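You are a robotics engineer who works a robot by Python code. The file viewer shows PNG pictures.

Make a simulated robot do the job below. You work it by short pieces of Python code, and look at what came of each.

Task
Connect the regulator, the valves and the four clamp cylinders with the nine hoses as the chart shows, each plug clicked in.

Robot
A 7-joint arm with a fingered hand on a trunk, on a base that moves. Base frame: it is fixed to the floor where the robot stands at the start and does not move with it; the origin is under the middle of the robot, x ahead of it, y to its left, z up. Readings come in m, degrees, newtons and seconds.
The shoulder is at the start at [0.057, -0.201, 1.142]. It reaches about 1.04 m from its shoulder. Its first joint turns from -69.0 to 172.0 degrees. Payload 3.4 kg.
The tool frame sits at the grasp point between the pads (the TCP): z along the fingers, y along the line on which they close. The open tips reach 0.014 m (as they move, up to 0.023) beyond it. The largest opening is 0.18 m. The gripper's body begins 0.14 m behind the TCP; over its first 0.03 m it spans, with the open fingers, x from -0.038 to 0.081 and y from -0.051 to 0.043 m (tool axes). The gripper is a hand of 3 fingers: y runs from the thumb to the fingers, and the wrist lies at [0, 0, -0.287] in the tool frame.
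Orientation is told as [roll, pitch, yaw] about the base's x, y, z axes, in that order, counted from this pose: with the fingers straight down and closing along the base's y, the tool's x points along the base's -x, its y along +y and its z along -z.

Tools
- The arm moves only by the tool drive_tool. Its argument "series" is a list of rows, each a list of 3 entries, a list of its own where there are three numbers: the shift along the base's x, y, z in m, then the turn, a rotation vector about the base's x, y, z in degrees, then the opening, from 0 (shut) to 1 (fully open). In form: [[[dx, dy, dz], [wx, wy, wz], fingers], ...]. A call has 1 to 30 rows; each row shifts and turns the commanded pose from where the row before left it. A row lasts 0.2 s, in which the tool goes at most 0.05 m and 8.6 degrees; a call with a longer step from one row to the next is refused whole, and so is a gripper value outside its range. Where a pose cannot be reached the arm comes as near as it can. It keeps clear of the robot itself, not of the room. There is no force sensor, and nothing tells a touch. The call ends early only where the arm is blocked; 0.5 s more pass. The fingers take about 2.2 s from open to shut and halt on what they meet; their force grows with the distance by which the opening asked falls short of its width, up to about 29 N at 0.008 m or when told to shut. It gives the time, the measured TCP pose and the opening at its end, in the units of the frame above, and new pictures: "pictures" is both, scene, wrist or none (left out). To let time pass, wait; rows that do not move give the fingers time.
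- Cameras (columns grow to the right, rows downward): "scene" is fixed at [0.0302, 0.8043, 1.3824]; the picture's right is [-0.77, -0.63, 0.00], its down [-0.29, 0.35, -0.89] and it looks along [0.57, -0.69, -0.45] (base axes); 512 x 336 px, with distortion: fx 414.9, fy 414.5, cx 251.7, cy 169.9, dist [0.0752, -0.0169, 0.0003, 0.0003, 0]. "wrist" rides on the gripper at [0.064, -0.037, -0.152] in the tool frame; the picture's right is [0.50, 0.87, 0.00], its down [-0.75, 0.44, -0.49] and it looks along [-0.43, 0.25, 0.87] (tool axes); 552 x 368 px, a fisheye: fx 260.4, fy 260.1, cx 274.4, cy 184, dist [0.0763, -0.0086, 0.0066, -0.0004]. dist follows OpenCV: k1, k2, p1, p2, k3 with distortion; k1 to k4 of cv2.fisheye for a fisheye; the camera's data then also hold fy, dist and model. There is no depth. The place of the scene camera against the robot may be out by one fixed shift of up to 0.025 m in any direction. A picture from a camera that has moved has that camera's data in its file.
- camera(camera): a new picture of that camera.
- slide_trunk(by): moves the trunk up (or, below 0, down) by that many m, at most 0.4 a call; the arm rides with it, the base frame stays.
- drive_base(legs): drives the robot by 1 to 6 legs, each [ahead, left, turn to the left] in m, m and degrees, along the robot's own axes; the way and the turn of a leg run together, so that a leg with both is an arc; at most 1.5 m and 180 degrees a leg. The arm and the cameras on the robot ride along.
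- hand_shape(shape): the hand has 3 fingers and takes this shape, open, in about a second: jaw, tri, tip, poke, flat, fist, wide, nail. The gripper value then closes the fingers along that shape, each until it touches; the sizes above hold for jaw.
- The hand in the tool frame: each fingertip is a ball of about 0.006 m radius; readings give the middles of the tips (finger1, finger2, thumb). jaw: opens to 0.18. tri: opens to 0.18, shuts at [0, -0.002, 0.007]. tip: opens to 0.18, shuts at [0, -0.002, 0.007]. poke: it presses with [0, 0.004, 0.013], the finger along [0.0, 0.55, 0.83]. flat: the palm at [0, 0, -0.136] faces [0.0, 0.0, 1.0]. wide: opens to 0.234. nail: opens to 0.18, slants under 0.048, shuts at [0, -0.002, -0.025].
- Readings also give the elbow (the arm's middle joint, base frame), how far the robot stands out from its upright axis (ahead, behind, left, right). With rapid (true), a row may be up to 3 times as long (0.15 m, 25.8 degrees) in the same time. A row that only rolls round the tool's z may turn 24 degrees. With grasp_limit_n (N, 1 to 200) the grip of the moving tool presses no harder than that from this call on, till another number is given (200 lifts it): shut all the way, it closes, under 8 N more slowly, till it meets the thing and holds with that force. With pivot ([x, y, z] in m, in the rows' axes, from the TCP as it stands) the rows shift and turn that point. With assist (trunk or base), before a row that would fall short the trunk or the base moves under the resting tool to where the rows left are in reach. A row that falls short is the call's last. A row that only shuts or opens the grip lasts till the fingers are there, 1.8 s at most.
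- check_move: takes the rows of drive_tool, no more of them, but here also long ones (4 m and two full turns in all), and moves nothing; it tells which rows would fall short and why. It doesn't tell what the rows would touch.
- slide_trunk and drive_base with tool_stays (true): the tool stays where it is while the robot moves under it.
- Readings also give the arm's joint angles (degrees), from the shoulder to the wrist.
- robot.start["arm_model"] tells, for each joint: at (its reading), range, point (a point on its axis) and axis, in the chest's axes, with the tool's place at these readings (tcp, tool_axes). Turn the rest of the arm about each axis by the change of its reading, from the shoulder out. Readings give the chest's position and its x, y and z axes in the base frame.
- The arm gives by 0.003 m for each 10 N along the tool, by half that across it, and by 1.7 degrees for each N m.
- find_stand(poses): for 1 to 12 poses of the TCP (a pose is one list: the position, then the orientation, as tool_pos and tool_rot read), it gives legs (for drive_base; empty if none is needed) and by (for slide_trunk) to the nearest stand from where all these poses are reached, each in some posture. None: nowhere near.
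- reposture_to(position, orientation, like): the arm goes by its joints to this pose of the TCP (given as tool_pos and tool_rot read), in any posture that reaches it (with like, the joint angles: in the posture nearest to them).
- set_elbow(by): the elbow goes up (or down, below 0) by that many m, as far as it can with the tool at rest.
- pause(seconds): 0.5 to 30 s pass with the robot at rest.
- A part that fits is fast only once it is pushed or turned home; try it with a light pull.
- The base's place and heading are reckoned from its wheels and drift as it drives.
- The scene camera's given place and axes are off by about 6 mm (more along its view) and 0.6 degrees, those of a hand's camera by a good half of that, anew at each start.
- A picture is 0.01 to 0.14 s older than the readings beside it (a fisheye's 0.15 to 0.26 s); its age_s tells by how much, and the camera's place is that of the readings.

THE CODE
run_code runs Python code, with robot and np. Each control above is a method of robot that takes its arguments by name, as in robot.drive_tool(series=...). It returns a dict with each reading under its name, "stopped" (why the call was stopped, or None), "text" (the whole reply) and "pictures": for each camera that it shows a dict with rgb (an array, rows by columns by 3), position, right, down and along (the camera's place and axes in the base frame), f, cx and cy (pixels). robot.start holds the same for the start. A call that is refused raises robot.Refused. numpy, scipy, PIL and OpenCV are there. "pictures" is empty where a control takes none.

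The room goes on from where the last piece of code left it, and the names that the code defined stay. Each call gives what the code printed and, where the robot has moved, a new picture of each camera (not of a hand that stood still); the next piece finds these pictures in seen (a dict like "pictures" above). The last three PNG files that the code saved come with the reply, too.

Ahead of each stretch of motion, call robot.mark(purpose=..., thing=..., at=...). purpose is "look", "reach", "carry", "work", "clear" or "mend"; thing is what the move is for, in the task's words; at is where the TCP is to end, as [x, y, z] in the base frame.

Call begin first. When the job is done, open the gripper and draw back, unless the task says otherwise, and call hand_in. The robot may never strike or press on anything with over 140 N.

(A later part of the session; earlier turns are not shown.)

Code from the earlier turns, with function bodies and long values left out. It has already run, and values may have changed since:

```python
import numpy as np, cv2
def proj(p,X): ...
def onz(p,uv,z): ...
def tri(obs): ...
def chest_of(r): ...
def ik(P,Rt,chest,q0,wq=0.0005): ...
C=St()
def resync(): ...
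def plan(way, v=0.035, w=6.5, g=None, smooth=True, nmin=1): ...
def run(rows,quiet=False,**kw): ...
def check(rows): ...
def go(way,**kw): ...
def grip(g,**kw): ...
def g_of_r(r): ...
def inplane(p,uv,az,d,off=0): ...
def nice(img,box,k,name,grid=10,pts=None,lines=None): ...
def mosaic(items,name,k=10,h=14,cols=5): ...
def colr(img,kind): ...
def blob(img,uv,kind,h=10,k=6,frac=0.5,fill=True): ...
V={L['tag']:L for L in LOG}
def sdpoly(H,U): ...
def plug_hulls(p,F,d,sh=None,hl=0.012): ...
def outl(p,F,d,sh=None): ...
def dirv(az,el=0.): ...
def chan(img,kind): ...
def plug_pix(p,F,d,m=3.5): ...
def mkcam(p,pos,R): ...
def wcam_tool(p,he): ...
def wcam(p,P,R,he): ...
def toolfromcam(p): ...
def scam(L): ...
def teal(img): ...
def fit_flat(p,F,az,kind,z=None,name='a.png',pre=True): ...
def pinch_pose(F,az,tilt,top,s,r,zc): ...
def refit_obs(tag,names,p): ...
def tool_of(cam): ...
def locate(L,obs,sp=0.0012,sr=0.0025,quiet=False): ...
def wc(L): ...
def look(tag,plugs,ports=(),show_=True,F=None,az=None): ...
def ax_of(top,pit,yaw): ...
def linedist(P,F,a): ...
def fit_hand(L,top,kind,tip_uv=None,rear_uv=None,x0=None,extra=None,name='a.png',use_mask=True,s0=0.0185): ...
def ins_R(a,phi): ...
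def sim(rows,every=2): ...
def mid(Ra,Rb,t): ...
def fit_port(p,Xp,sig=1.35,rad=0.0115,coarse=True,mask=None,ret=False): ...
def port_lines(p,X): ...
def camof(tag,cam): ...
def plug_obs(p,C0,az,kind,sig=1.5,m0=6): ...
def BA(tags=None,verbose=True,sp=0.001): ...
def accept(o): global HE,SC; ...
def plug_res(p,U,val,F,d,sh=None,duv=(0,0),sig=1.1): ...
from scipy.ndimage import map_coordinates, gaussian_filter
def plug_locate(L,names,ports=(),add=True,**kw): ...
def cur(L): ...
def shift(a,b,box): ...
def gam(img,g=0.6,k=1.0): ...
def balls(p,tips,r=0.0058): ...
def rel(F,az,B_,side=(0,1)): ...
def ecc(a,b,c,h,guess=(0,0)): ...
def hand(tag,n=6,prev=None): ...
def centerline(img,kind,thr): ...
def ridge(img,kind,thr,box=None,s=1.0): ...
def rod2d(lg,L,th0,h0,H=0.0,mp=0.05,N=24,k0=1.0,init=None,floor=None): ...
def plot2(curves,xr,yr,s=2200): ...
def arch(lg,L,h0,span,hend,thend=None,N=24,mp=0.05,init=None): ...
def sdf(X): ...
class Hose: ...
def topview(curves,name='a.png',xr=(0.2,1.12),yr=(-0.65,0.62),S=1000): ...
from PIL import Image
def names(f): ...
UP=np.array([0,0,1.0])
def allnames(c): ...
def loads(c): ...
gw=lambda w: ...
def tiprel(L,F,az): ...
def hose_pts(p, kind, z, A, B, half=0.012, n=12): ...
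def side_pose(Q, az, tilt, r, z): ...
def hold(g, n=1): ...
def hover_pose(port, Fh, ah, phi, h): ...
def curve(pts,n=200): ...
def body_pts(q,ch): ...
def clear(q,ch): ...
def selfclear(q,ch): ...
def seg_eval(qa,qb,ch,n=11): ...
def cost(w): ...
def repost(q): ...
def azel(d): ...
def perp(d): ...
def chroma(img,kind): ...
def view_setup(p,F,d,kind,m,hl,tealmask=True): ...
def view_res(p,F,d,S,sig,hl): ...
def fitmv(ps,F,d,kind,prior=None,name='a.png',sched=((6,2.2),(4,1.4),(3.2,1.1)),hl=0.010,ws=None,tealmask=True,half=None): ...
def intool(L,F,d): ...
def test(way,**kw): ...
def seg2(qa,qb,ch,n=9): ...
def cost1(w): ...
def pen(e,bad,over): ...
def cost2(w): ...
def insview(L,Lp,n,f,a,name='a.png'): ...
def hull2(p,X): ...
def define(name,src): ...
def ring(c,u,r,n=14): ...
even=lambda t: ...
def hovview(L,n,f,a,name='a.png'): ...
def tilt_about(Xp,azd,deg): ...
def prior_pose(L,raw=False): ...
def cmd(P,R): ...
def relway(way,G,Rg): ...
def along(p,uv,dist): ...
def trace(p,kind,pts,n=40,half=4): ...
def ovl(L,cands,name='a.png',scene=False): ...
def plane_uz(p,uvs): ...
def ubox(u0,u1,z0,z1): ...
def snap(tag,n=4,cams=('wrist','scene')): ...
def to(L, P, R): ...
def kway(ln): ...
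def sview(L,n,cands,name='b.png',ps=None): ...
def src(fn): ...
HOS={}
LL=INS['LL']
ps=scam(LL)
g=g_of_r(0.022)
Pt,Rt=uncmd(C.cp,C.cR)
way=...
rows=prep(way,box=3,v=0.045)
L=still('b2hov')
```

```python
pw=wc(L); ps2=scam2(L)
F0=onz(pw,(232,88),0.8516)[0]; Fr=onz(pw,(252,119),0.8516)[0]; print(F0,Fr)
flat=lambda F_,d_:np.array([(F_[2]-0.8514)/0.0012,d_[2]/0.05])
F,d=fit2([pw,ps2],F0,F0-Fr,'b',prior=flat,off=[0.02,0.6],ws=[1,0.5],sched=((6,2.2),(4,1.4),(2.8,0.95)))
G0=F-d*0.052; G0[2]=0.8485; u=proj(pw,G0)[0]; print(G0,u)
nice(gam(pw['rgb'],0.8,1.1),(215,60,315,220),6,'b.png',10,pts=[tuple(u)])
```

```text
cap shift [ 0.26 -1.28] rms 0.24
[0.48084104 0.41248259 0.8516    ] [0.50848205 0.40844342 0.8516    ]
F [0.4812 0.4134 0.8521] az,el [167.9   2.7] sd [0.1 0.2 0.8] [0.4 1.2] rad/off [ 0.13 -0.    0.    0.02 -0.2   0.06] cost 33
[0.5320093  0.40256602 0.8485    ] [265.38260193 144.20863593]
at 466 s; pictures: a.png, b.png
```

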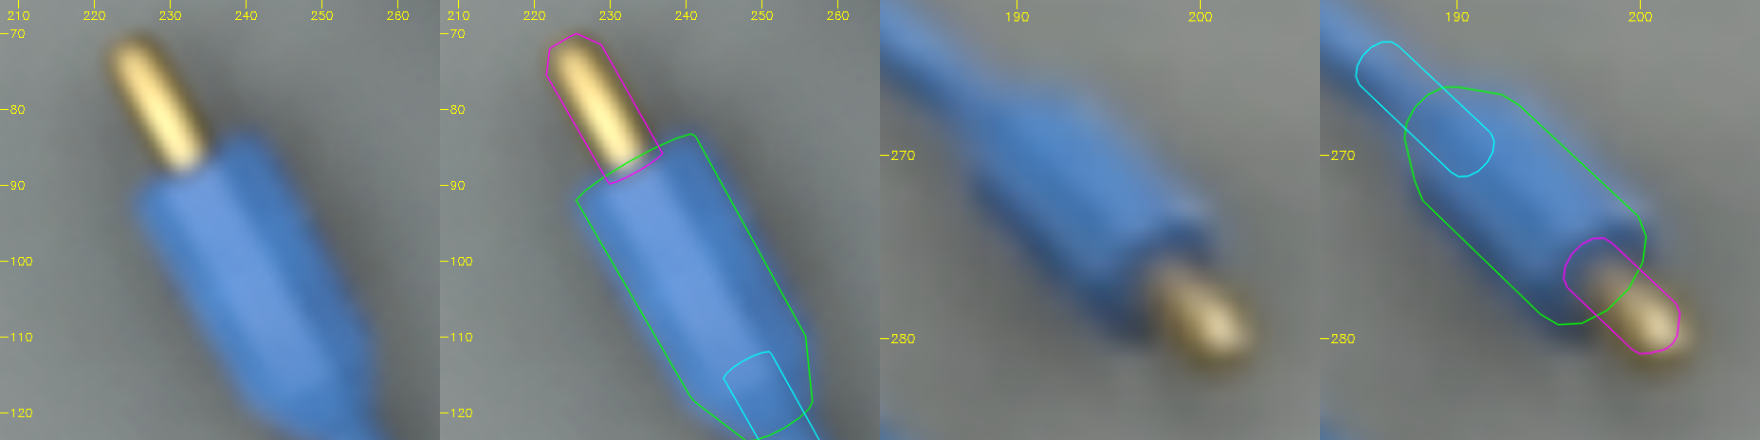

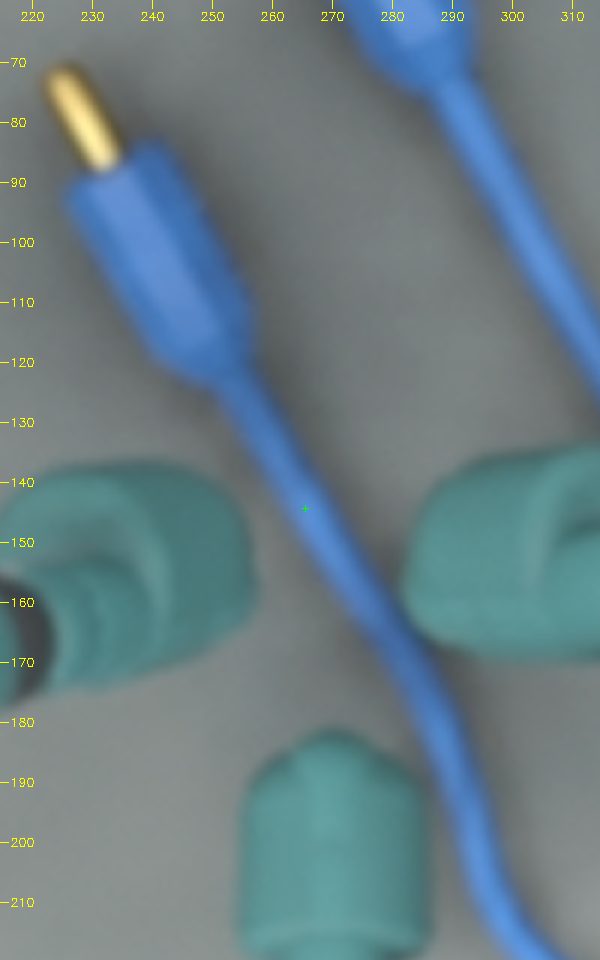

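```python
print(proj(ps2,np.array([[0.30,0.335,0.75],[0.30,0.30,0.75],[0.29,0.335,0.78]])))
G=G0.copy(); Rg=thR(198,37,2); P=np.r_[G[:2],0.8548]-dirv(78)*0.0025; g=g_of_r(0.016)
robot.mark(purpose='reach',thing='second blue hose',at=to(L,P,Rg)[0].round(3).tolist())
run(plan([to(L,P+UP*0.012,Rg)+(g,),to(L,P,Rg)+(g,)],v=0.014)+hold(g,1))
run(hold(gw(0.005),3),grasp_limit_n=3); print(spiral())
Lp=snap('b2pinch',n=2); nice(gam(wc(Lp)['rgb'],0.8,1.1),(215,70,325,230),5,'a.png',10)
```

```text
[[301.55279553 340.88911924]
 [311.82568291 328.8462826 ]
 [307.236719   331.7762601 ]]
t 467.6 stopped None pos [0.5284, 0.3931, 0.8554] rot [1.9, 0.3, -71.7] w 0.0203 | err mm [-0.3 -2.5 -0.1] deg [-0.27  0.27 -0.  ]
   q [64.3, -9.6, -94.8, 60.9, 66.1, -76.4, 55.9] elbow [0.3273, 0.0864, 1.2308] tip r [16.7 16.5 16.8] z [6.3 6.6 6.8]
t 469.1 stopped None pos [0.5286, 0.3928, 0.8553] rot [1.9, 0.3, -71.7] w 0.0075 | err mm [-0.1 -2.8 -0.2] deg [-0.27  0.27 -0.  ]
   q [64.3, -9.5, -94.8, 60.9, 66.0, -76.3, 55.9] elbow [0.3264, 0.0814, 1.2287] tip r [10.9  9.9  9.9] z [6.6 7.4 7.4]
tips r [10.9  9.9  9.9] az off [ 4.  1. -1.]
at 469 s; pictures: scene, wrist, a.png
```

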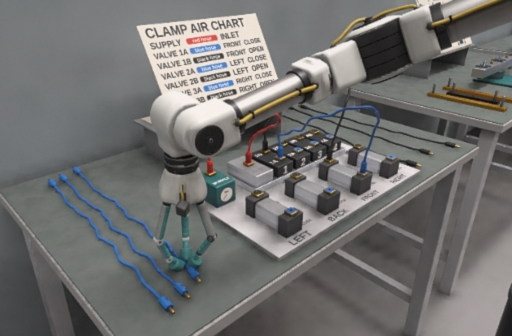

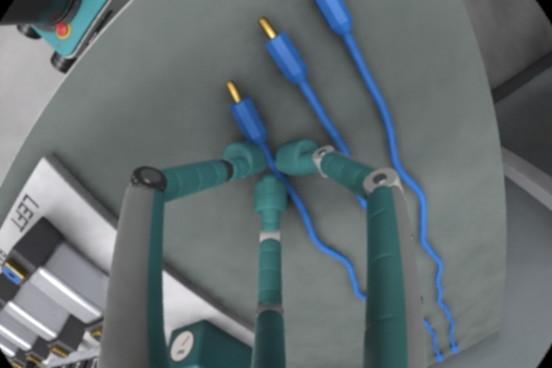

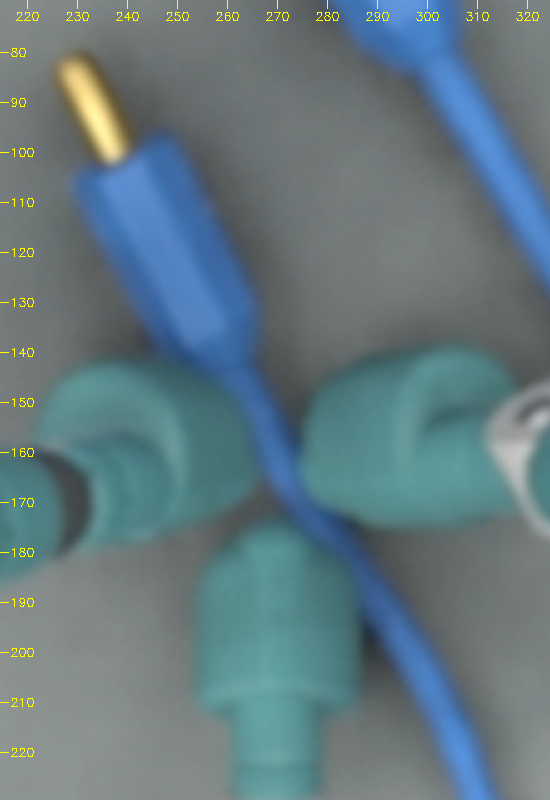

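```python
rows=drag2(F,G,over=0.118,lat=-0.128,R1=cmd(G,thR(206,37,0))[1]); k,t=ok(rows); print(k,t[:100]); print(np.array(pathclear(rows,allh())).T)
if k:
    robot.mark(purpose='carry',thing='second blue hose, plug over the table edge',at=(C.cp+np.sum([r[0] for r in rows],0)).round(3).tolist())
    run(rows); run(hold(g_of_r(0.024),1),grasp_limit_n=14); L=still('b2edge'); pw=wc(L); ps2=scam2(L)
```

```text
True every row is in reach
fingertips at the last pose, as now bent (base frame): [[0.298, 0.306, 0.834],
[[170 167 164 162 163 165 170 177 186 194 205 220 239 257 268]
 [ -2   1   3   3   3   3   4   4   4   4   3   5  16  23  27]]
t 472.4 stopped None pos [0.2958, 0.2958, 0.8404] rot [-0.4, 0.0, -63.9] w 0.0075 | err mm [-2.2 -1.3 -1.1] deg [-0.18  0.36  0.01]
   q [57.1, 12.7, -104.6, 113.5, 52.0, -85.1, 80.7] elbow [0.3068, -0.0655, 1.1807] tip r [10.2  7.9  8. ] z [8.  5.9 6.3]
t 473.3 stopped None pos [0.2958, 0.2959, 0.8405] rot [-0.4, 0.1, -63.9] w 0.0364 | err mm [-2.2 -1.2 -1. ] deg [-0.09  0.4   0.01]
   q [57.2, 12.7, -104.6, 113.4, 52.1, -85.1, 80.6] elbow [0.3068, -0.0655, 1.1807] tip r [23.7 24.4 24.9] z [7.2 6.3 7. ]
still moving
cap shift [-1.26 -2.52] rms 0.26
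at 475 s; pictures: scene, wrist
```

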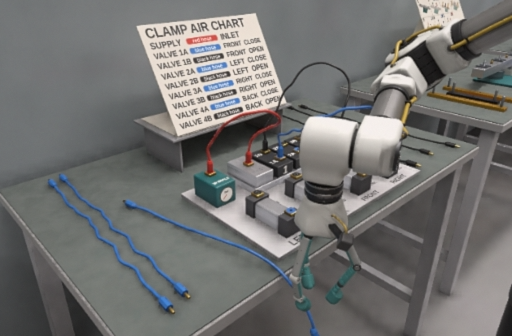

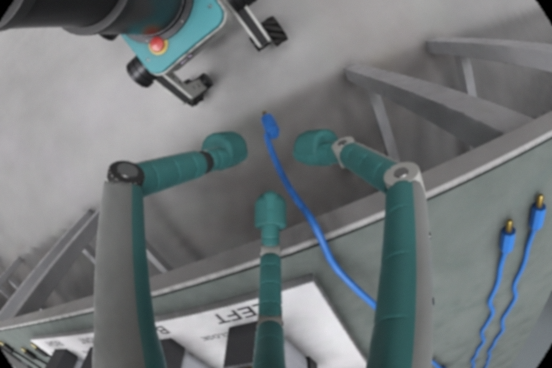

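```python
L=still('b2edge'); pw=wc(L); ps2=scam2(L)
a_=nice(gam(pw['rgb'],0.8,1.1),(245,100,300,160),12,None,10); b_=nice(gam(ps2['rgb'],0.8,1.1),(290,300,335,336),20,None,5)
Image.fromarray(np.hstack([a_,b_])).save('a.png')
nice(gam(ps2['rgb'],0.75,1.1),(195,50,400,200),7,'b.png',20)
```

```text
still moving
cap shift [-1.27 -2.62] rms 0.26
at 480 s; pictures: a.png, b.png
```

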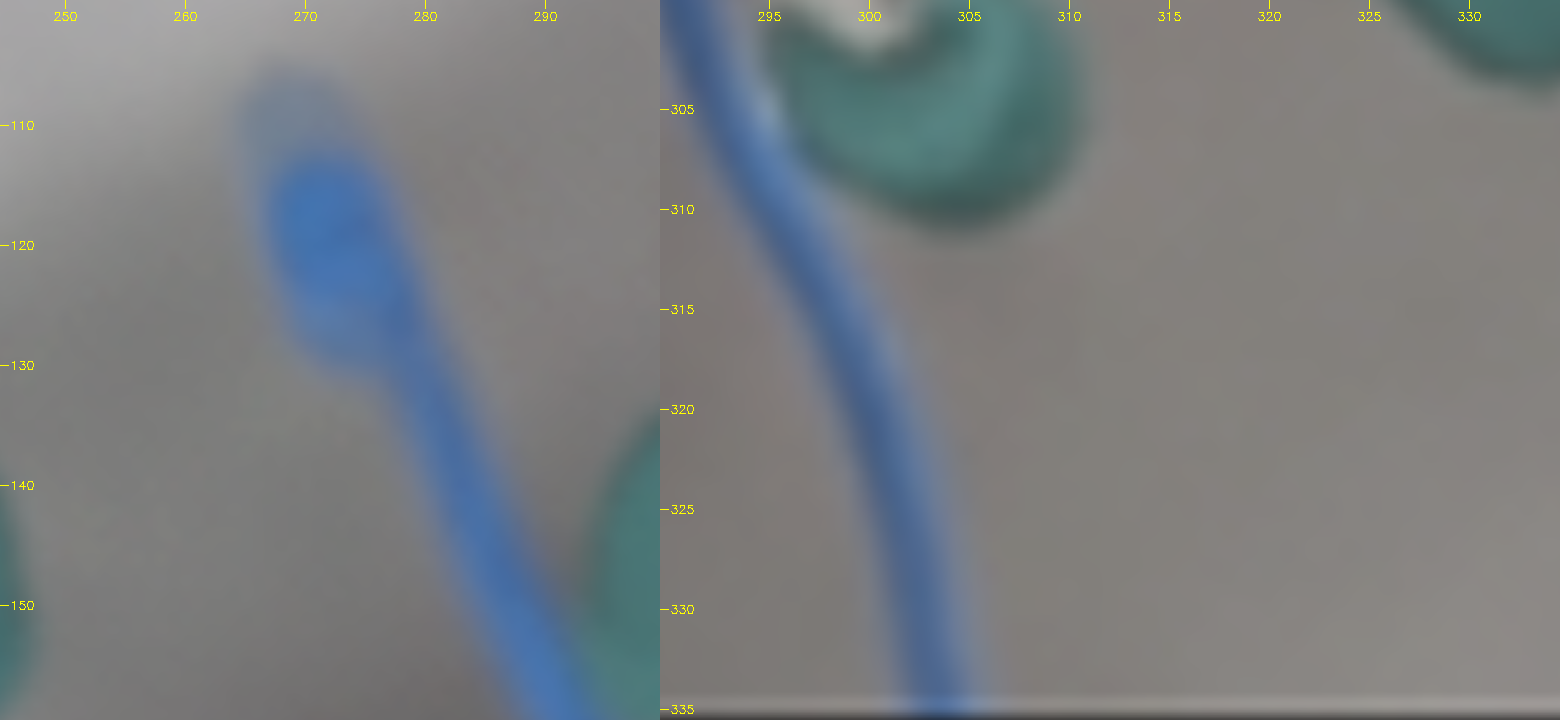

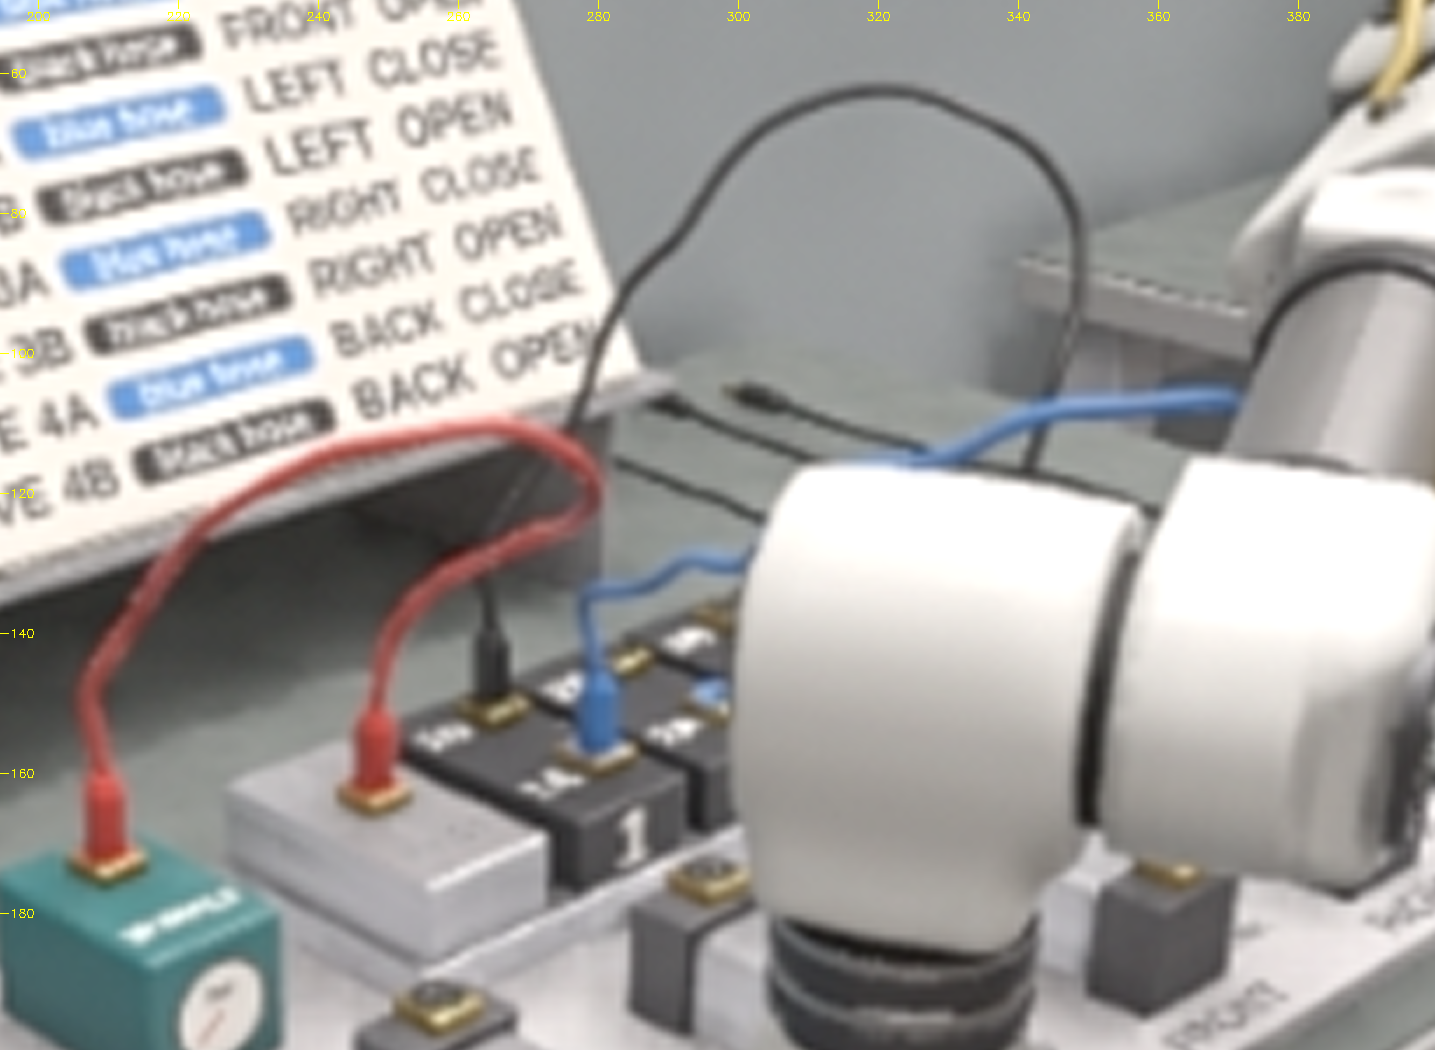

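```python
r1=robot.camera(camera='scene'); im=r1['pictures']['scene']['rgb']
w1=robot.camera(camera='wrist')['pictures']['wrist']['rgb']
print(r1.get('time'))
Image.fromarray(np.vstack([nice(gam(x,0.8,1.1),(110,190,340,336),4,None,20) for x in (seen['scene']['rgb'],L['scene']['rgb'],im)])).save('a.png')
Image.fromarray(w1).save('b.png')
```

```text
None
at 481 s; pictures: a.png, b.png
```

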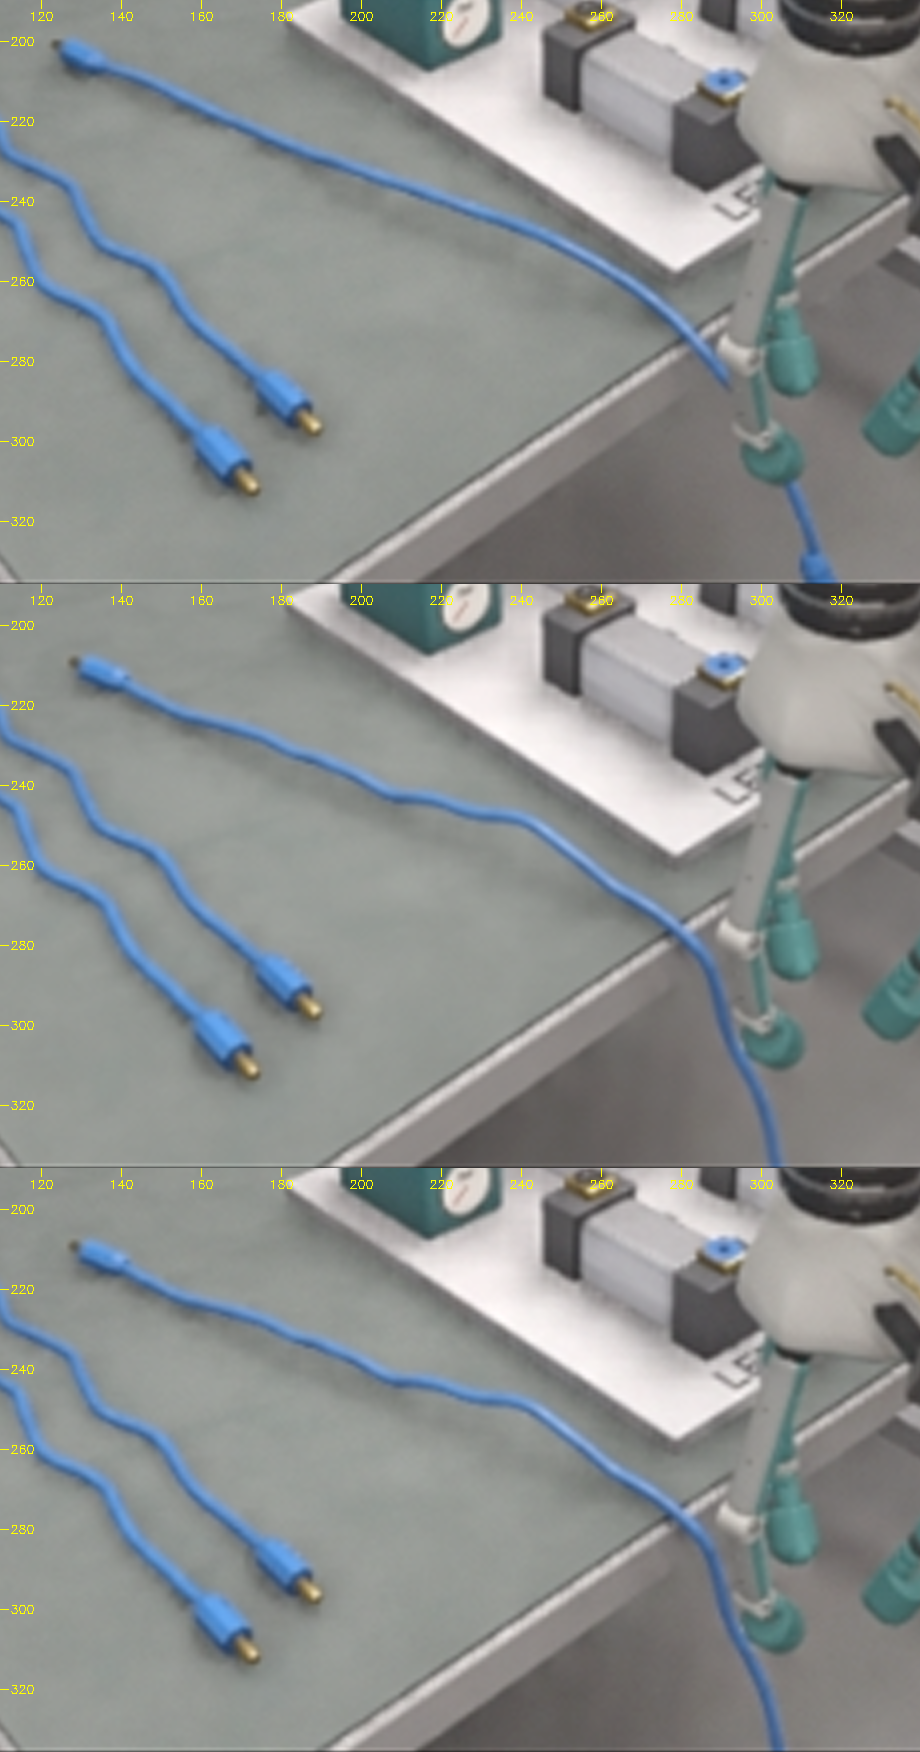

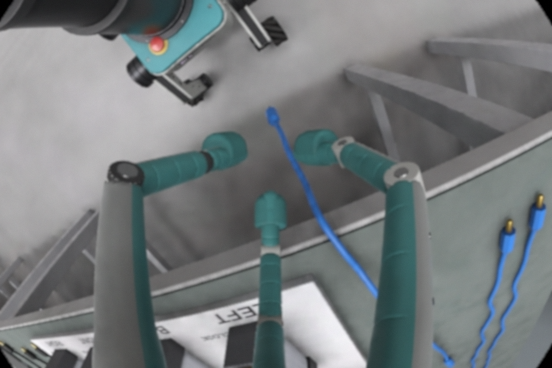

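```python
W=np.array([blob(robot.camera(camera='wrist')['pictures']['wrist'],(272,116),'b') for k in range(8)]); print(W.round(1))
L=snap('b2edge',n=4); pw=wc(L); ps2=scam2(L)
a_=nice(gam(pw['rgb'],0.8,1.1),(250,100,300,160),12,None,10); b_=nice(gam(pw['rgb'],0.8,1.1),(255,100,385,310),3,None,20); c_=nice(gam(ps2['rgb'],0.8,1.1),(255,256,335,336),9,None,10)
Image.fromarray(np.hstack([a_,np.vstack([b_,np.zeros((90,b_.shape[1],3),np.uint8)]),c_])).save('a.png')
```

```text
[[272.5 117. ]
 [272.5 117. ]
 [272.5 117.1]
 [272.5 117. ]
 [272.4 117. ]
 [272.5 117. ]
 [272.5 117. ]
 [272.5 117. ]]
cap shift [-1.26 -2.59] rms 0.26
at 481 s; pictures: a.png
```

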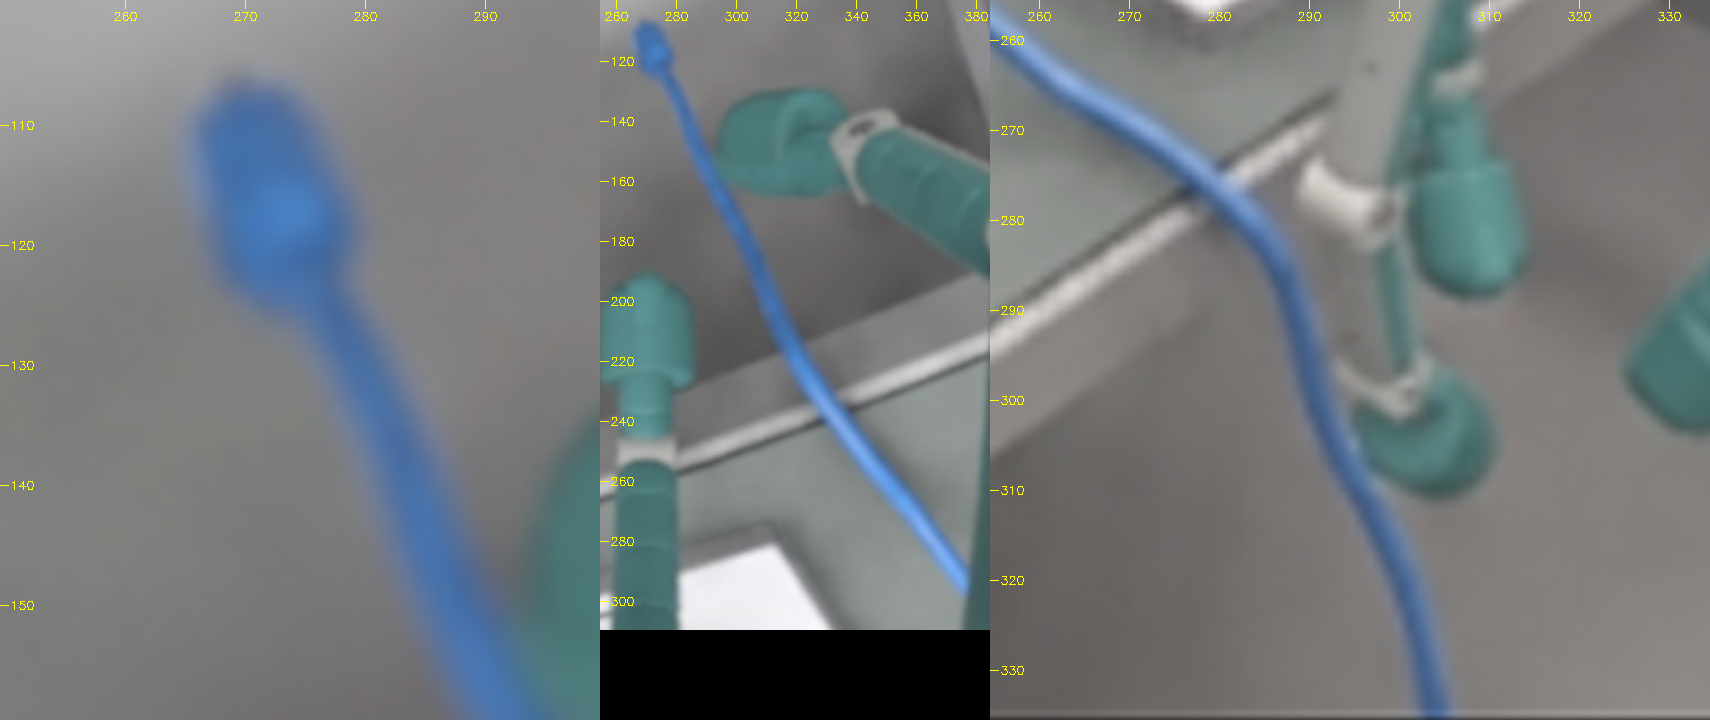

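```python
bS2=[(240,247),(255,258),(263,265.5),(272,270),(280,276),(286,283),(289,293),(292,303),(297,312),(301,321),(304,335),(305.5,345)]
M=match3(pw,[(376,293),(355,265),(333,238),(320,218),(308,190),(296,163),(287,146),(284.5,140),(282,135)],ps2,bS2); print(M.round(4))
for dd in (0.25,0.26,0.27,0.28,0.29,0.30):
    X=along(pw,(273.5,119),dd); print(dd,X.round(3),proj(ps2,X).round(0),13.2e-3*260/dd)
F0=along(pw,(270,111),0.295); R0_=along(pw,(273.5,119),0.27); 
F,d=fit2([pw],F0,F0-R0_,'b',sched=((5,2.0),(4,1.4),(2.8,0.95)))
```

```text
[[0.4308 0.3185 0.8646 0.019 ]
 [0.4024 0.3142 0.8502 0.0534]
 [0.3694 0.311  0.8448 0.0546]
 [0.3541 0.3095 0.8346 0.043 ]
 [0.3428 0.3088 0.8069 0.0264]
 [0.3269 0.3089 0.7809 0.0262]
 [0.3159 0.3073 0.759  0.076 ]
 [0.3131 0.3068 0.7472 0.0452]
 [0.3107 0.3057 0.7353 0.0478]]
0.25 [0.287 0.311 0.754] [[313. 333.]] 13.728
0.26 [0.289 0.309 0.745] [[312. 336.]] 13.2
0.27 [0.292 0.308 0.735] [[311. 339.]] 12.71111111111111
0.28 [0.294 0.307 0.725] [[311. 341.]] 12.257142857142856
0.29 [0.296 0.305 0.716] [[310. 344.]] 11.834482758620691
0.3 [0.298 0.304 0.706] [[309. 346.]] 11.44
F [0.2898 0.305  0.7012] az,el [-174.3  -77.8] sd [1.1 0.8 5. ] [1.6 2.7] rad/off [ 0.01  0.   -0.  ] cost 5
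at 481 s; pictures: a.png
```

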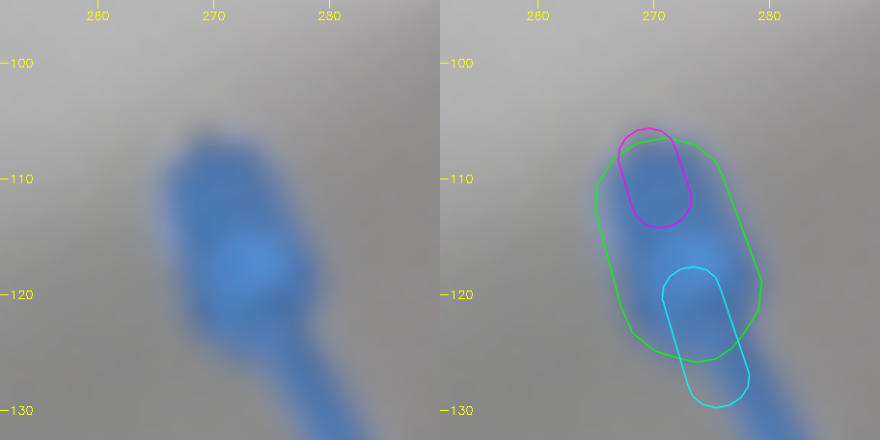

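```python
Lb0=L; pw0=pw
HOS['B']=np.vstack([M[:,:3],[0.303,0.3035,0.705]])
Rg=frame_top(dirv(7,-84),dirv(187)); g=g_of_r(0.023)
way=[to(L,np.array([0.284,0.304,0.80]),Rg)+(g,),to(L,np.array([0.294,0.304,0.742]),Rg)+(g,)]
rows=prep(way,box=2,v=0.024)
robot.mark(purpose='reach',thing="second blue hose's plug",at=way[-1][0].round(3).tolist())
run(rows); L=still('b2pre'); pw=wc(L)
nice(gam(pw['rgb'],0.8,1.1),(235,105,305,185),10,'a.png',10)
```

```text
7 every row is in reach
fingertips at the last pose, as now bent (base frame): [[0.303, 0.32, 0.735], [0.308, 0.278, 0.735], [0.269, 0.295, 0.731]]
hose  [25 26 28 28 21 13 10  9]
solid [17 16 18 28 31 25 22 22]
body  [118 115 108 100  86  66  51  47]
t 482.7 stopped None pos [0.2913, 0.2981, 0.7407] rot [6.1, 0.2, -83.0] w 0.0351 | err mm [-2.9 -1.2 -0.9] deg [ 0.24  0.32 -0.12]
   q [45.7, 11.8, -109.0, 102.3, 33.9, -78.4, 98.2] elbow [0.2572, -0.057, 1.1225] tip r [22.8 23.1 23.6] z [6.8 7.  6.4]
at 483 s; pictures: scene, wrist, a.png
```

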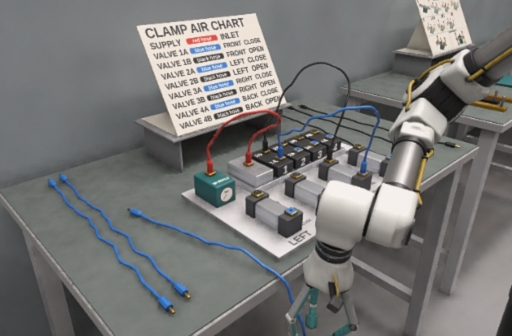

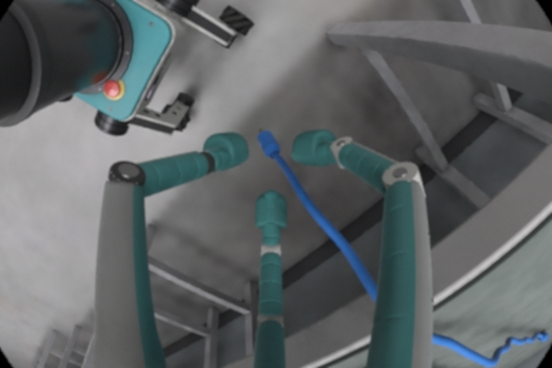

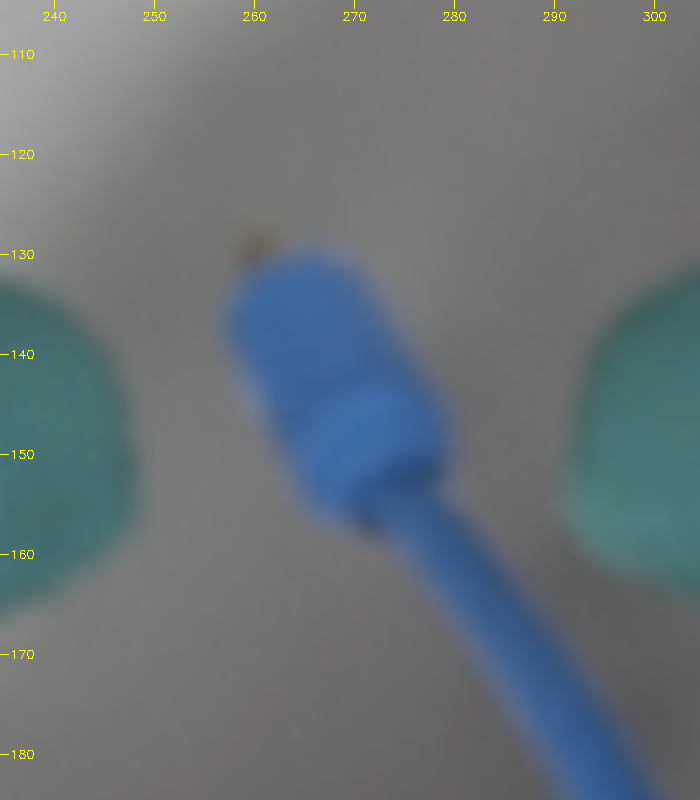

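```python
print(tri([(pw0,(270,111)),(pw,(264,136.5))]),tri([(pw0,(274.3,121)),(pw,(274,153.5))]))
F0=tri([(pw0,(270,111)),(pw,(264,136.5))])[0]
F,d=fit2([pw0,pw],F0,dirv(185,-80),'b',sched=((5,2.0),(4,1.4),(2.8,0.95)),off=[0.4,0.02]); intool(L,F,d)
print(match3(pw,[(300,192),(320,222),(345,248),(372,292)],scam(L),bS2).round(4))
```

```text
(array([0.29671814, 0.29979449, 0.66112819]), [array([0.9, 0.3]), array([-1.2,  0. ])]) (array([0.30327485, 0.30187126, 0.69484985]), [array([0.7, 0.2]), array([-1.1,  0.1])])
F [0.2982 0.2999 0.6574] az,el [170.1 -66.4] sd [0.6 0.6 2. ] [1.3 2. ] rad/off [ 0.14 -0.71 -0.03  0.13  0.   -0.  ] cost 20
in tool: s 88.8 off [-15.4  37.8] alpha 29.4 dir -77
[[0.315  0.3075 0.7503 0.0283]
 [0.3249 0.3079 0.7753 0.0388]
 [0.3344 0.3115 0.7958 0.0471]
 [0.3492 0.3086 0.8195 0.0414]]
at 483 s; pictures: a.png
```

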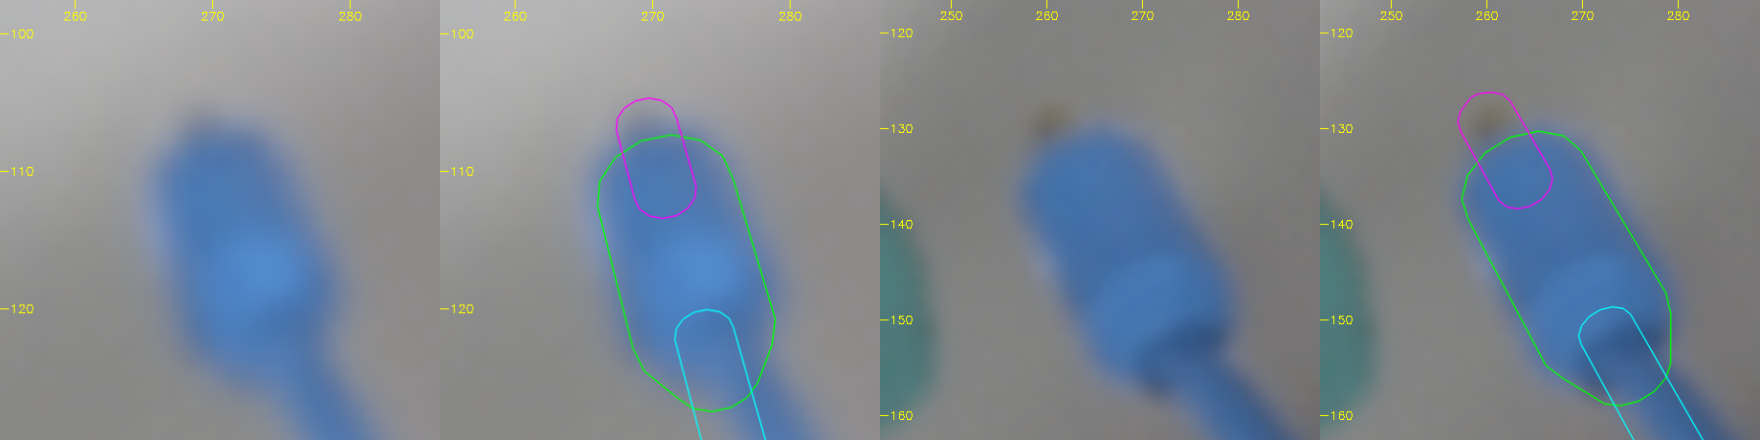

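```python
Lb1=L; pw1=pw
F=np.array([0.2960,0.3002,0.666]); d=dirv(180,-77)
Rg=frame_top(dirv(5,-85),dirv(185)); Pg=encl_pose(F,d,Rg,0.0175); g=g_of_r(0.021)
way=[to(L,Pg-Rg[:,2]*0.025,Rg)+(g,),to(L,Pg,Rg)+(g,)]
rows=prep(way,box=2,v=0.016)
robot.mark(purpose='reach',thing="second blue hose's plug",at=way[-1][0].round(3).tolist())
run(rows+hold(g,1)); L=still('b2enc'); pw=wc(L)
F2,d2=fit2([pw1,pw],F,d,'b',sched=((7,2.5),(5,2.0),(4,1.4),(2.8,0.95)),off=[0.4,0.02]); intool(L,F2,d2)
F3,d3=fit2([pw],F2,d2,'b',name='b.png'); intool(L,F3,d3)
```

```text
6 every row is in reach
fingertips at the last pose, as now bent (base frame): [[0.308, 0.314, 0.683], [0.313, 0.274, 0.683], [0.275, 0.291, 0.68]]
hose  [ 9  9  8  7  9 13 15]
solid [22 21 21 24 27 29 31]
body  [47 44 36 27 20 15 14]
t 484.2 stopped None pos [0.2984, 0.2936, 0.6902] rot [4.9, -0.1, -84.7] w 0.0302 | err mm [-1.5 -1.4  0.6] deg [0.18 0.4  0.1 ]
   q [43.2, 9.9, -110.1, 92.9, 33.8, -72.5, 96.7] elbow [0.2457, -0.0473, 1.1104] tip r [20.9 22.5 21.6] z [7.2 7.4 7.3]
F [0.2913 0.3065 0.6839] az,el [-175.   -77.2] sd [0.3 0.4 0.9] [0.5 0.7] rad/off [ 0.02  0.65 -0.24 -0.04 -0.    0.  ] cost 27
in tool: s -1.2 off [ 8.1 -8.9] alpha 17.8 dir -89
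F [0.2932 0.304  0.6771] az,el [178.5 -74.9] sd [0.5 0.5 1.2] [0.7 0.9] rad/off [ 0.01 -0.    0.  ] cost 17
in tool: s 6.2 off [ 5.3 -5.3] alpha 20.1 dir -85
at 484 s; pictures: scene, wrist, a.png, b.png
```

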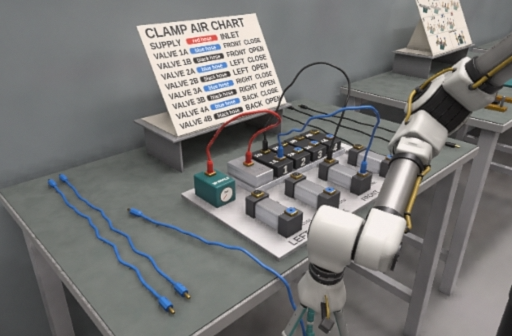

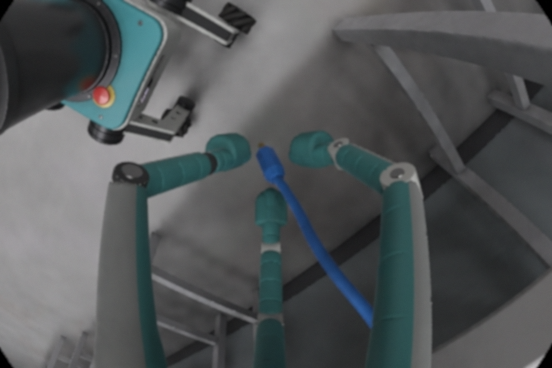

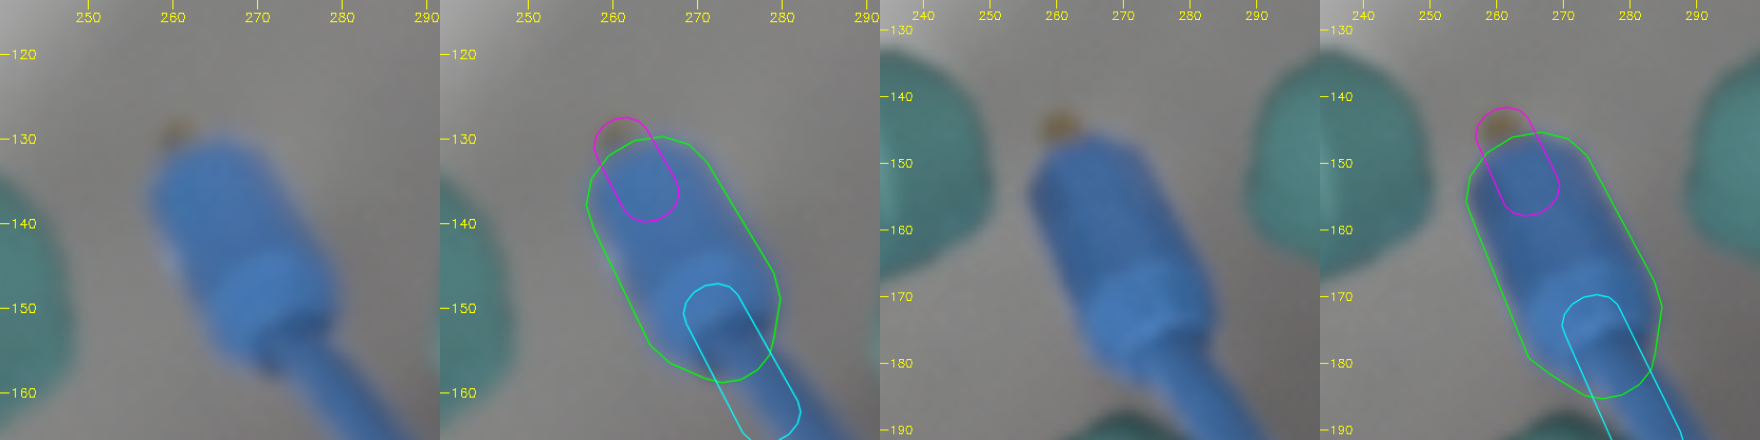

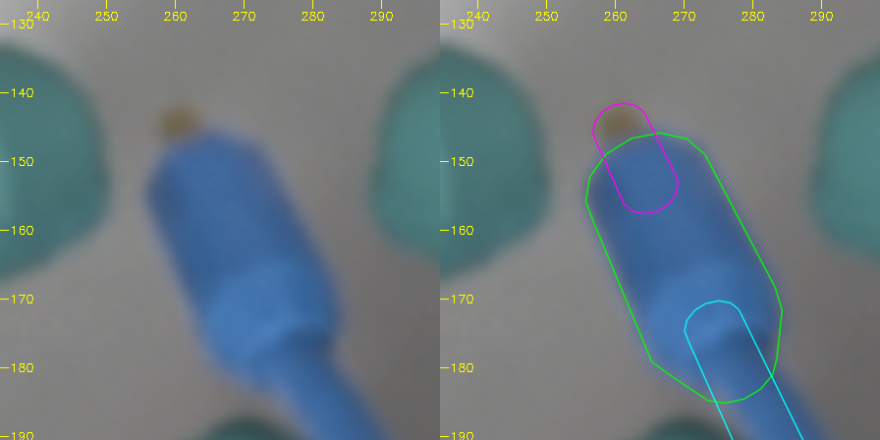

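```python
for tag in ('b2hov','b2pinch'):
    p_=wc(V[tag]); Ft=np.array([0.4812,0.4134,0.8516]); Fm,dm=fit2([p_],Ft,dirv(168,1),'b',name=None,sched=((6,2.2),(4,1.4),(2.8,0.95)))
    D0=np.linalg.norm(Ft-p_['position']); D1=np.linalg.norm(Fm-p_['position']); print(tag,D0,D1,D1/D0)
def width(p,A,B,kind='b'):
    # width at half height of the colour profile across the segment A-B (px)
    im=p['rgb'].astype(float); m=im[...,2]-im[...,0]; A=np.array(A,float);B=np.array(B,float); e=(B-A)/np.linalg.norm(B-A); n_=np.array([-e[1],e[0]]); t=np.arange(-16,16.01,0.1); W=[]
    for s in np.linspace(0,1,7):
        Q=A+(B-A)*s+t[:,None]*n_; v=map_coordinates(m,[Q[:,1],Q[:,0]],order=3); bg=np.median(np.r_[v[:15],v[-15:]]); top=np.percentile(v,80); W.append(((v-bg)>0.5*(top-bg)).sum()*0.1)
    return np.round(W,1)
print('hov',width(wc(V['b2hov']),(236,94),(245,110)),np.linalg.norm(np.array([0.492,0.411,0.8516])-wc(V['b2hov'])['position']))
print('now',width(pw,(266,156),(273,171)))
print('pre',width(pw1,(265,138),(271,148)))
print('far',width(pw0,(270.5,112),(273,118)))
for p_ in (pw,pw1,pw0): print([round(np.linalg.norm(np.array([0.299,0.301,z])-p_['position']),3) for z in (0.677,0.69)])
```

```text
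F [0.4813 0.4142 0.8568] az,el [167.3   6.8] sd [0.1 0.3 1.6] [0.4 1.6] rad/off [ 0.11  0.   -0.  ] cost 23
b2hov 0.19795096051748845 0.1927127130950896 0.9735376508974501
F [0.4827 0.4162 0.8514] az,el [163.2  -2.3] sd [0.1 0.2 0.9] [0.4 1.4] rad/off [ 0.12 -0.    0.  ] cost 51
b2pinch 0.16256444131318837 0.16225371052113507 0.9980885685113963
hov [18.9 18.8 18.7 18.6 18.5 18.5 18.2] 0.1992002359347683
now [18.4 18.7 19.  19.4 19.4 19.6 20.2]
pre [14.9 15.3 15.4 15.4 15.2 15.2 15.8]
far [11.2 11.4 11.4 11.3 11.2 11.2 11.4]
[np.float64(0.184), np.float64(0.172)]
[np.float64(0.233), np.float64(0.221)]
[np.float64(0.329), np.float64(0.316)]
at 484 s; pictures: none, as the robot has not moved
```

```python
c=pw['position']; F2=c+(F3-c)*(0.667-c[2])/(F3[2]-c[2]); d2=d3; intool(L,F2,d2)
L3=light(L,F2,d2,s=0.0155,pit=18)
```

```text
in tool: s 17.2 off [1.  0.2] alpha 20.1 dir -85
shift [-0.2  0.9 -2.4]
t 484.9 stopped None pos [0.2973, 0.295, 0.6861] rot [5.0, -0.1, -84.7] w 0.0217 | err mm [-2.4 -0.9 -1.1] deg [0.19 0.3  0.1 ]
   q [43.0, 9.7, -110.2, 92.3, 33.6, -72.2, 96.7] elbow [0.2464, -0.0468, 1.1053] tip r [12.6 12.2 14.3] z [5.3 5.  5.9]
t 486.6 stopped None pos [0.2974, 0.295, 0.6863] rot [5.0, -0.1, -84.7] w 0.0123 | err mm [-2.3 -0.9 -0.9] deg [0.19 0.3  0.1 ]
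   q [43.0, 9.7, -110.2, 92.3, 33.6, -72.2, 96.7] elbow [0.2464, -0.0468, 1.1053] tip r [12.  12.2 11.5] z [7.  7.6 7.1]
tips r [12.  12.2 11.5] az off [-1.  2. -2.]
at 487 s; pictures: scene, wrist, a.png
```

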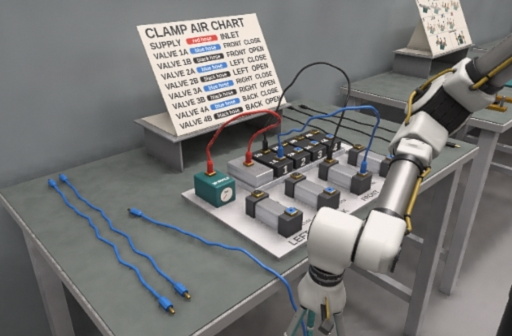

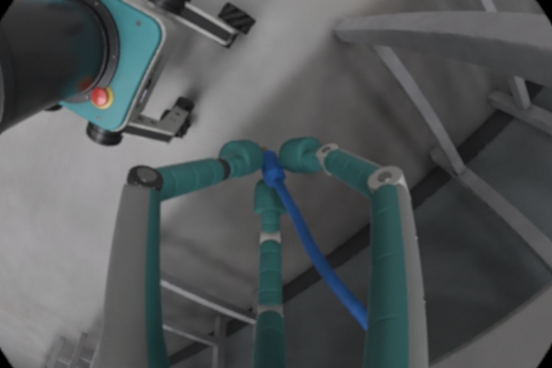

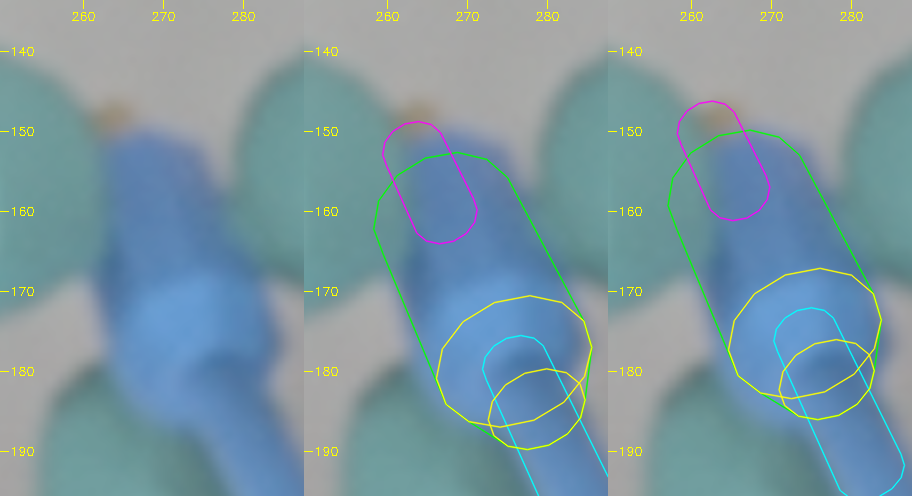

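```python
run(hold(0,2),grasp_limit_n=14); print(spiral())
L4=snap('firm',n=4); ovl2(L4,[fa2(L4,15,14,0)],k=12,g=0.65,box=(252,138,292,192))
ps=scam(L4); print('far plug',onz(ps,(133,211.5),0.851)[0])
k1S=[(270,119),(276,110),(283,92),(293,82),(305,67),(321,62),(340,70),(349,85),(347,100),(342,116)]
AK=archfit(ps,k1S,'1B','FO')
for ln in (-20,0,20): print(ln,AK[ln].round(3).tolist())
```

```text
t 487.4 stopped None pos [0.2973, 0.295, 0.6862] rot [5.0, -0.1, -84.7] w 0.014 | err mm [-2.4 -0.9 -1. ] deg [0.19 0.3  0.1 ]
   q [43.0, 9.7, -110.2, 92.3, 33.6, -72.1, 96.7] elbow [0.2464, -0.0468, 1.1053] tip r [12.3 10.6 10.4] z [7.6 6.1 4.8]
tips r [12.3 10.6 10.4] az off [ 0.  3. -2.]
far plug [0.75493877 0.35218086 0.851     ]
[(-70, np.float64(27.98)), (-60, np.float64(1.33)), (-50, np.float64(0.91)), (-40, np.float64(0.73)), (-30, np.float64(0.63)), (-20, np.float64(0.58)), (-10, np.float64(0.54)), (0, np.float64(0.53)), (10, np.float64(0.52)), (20, np.float64(0.52)), (30, np.float64(0.53)), (40, np.float64(0.56)), (50, np.float64(0.6)), (60, np.float64(0.68)), (70, np.float64(0.81))]
-20 [[0.656, -0.009, 0.968], [0.634, -0.004, 1.005], [0.613, -0.0, 1.034], [0.587, 0.01, 1.087], [0.56, 0.01, 1.116], [0.529, 0.012, 1.156], [0.495, 0.004, 1.17], [0.459, -0.018, 1.154], [0.443, -0.038, 1.12], [0.45, -0.051, 1.081], [0.464, -0.063, 1.035], [0.495, -0.077, 0.964]]
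0 [[0.656, -0.009, 0.968], [0.642, -0.015, 1.0], [0.628, -0.021, 1.026], [0.613, -0.027, 1.074], [0.591, -0.036, 1.101], [0.566, -0.047, 1.139], [0.532, -0.062, 1.153], [0.49, -0.079, 1.138], [0.468, -0.089, 1.104], [0.468, -0.089, 1.067], [0.475, -0.086, 1.026], [0.495, -0.077, 0.964]]
20 [[0.656, -0.009, 0.968], [0.648, -0.023, 0.996], [0.639, -0.036, 1.019], [0.634, -0.057, 1.064], [0.616, -0.074, 1.089], [0.597, -0.097, 1.126], [0.564, -0.117, 1.139], [0.517, -0.131, 1.124], [0.488, -0.131, 1.091], [0.483, -0.119, 1.057], [0.484, -0.104, 1.019], [0.495, -0.077, 0.964]]
at 488 s; pictures: scene, wrist, a.png
```

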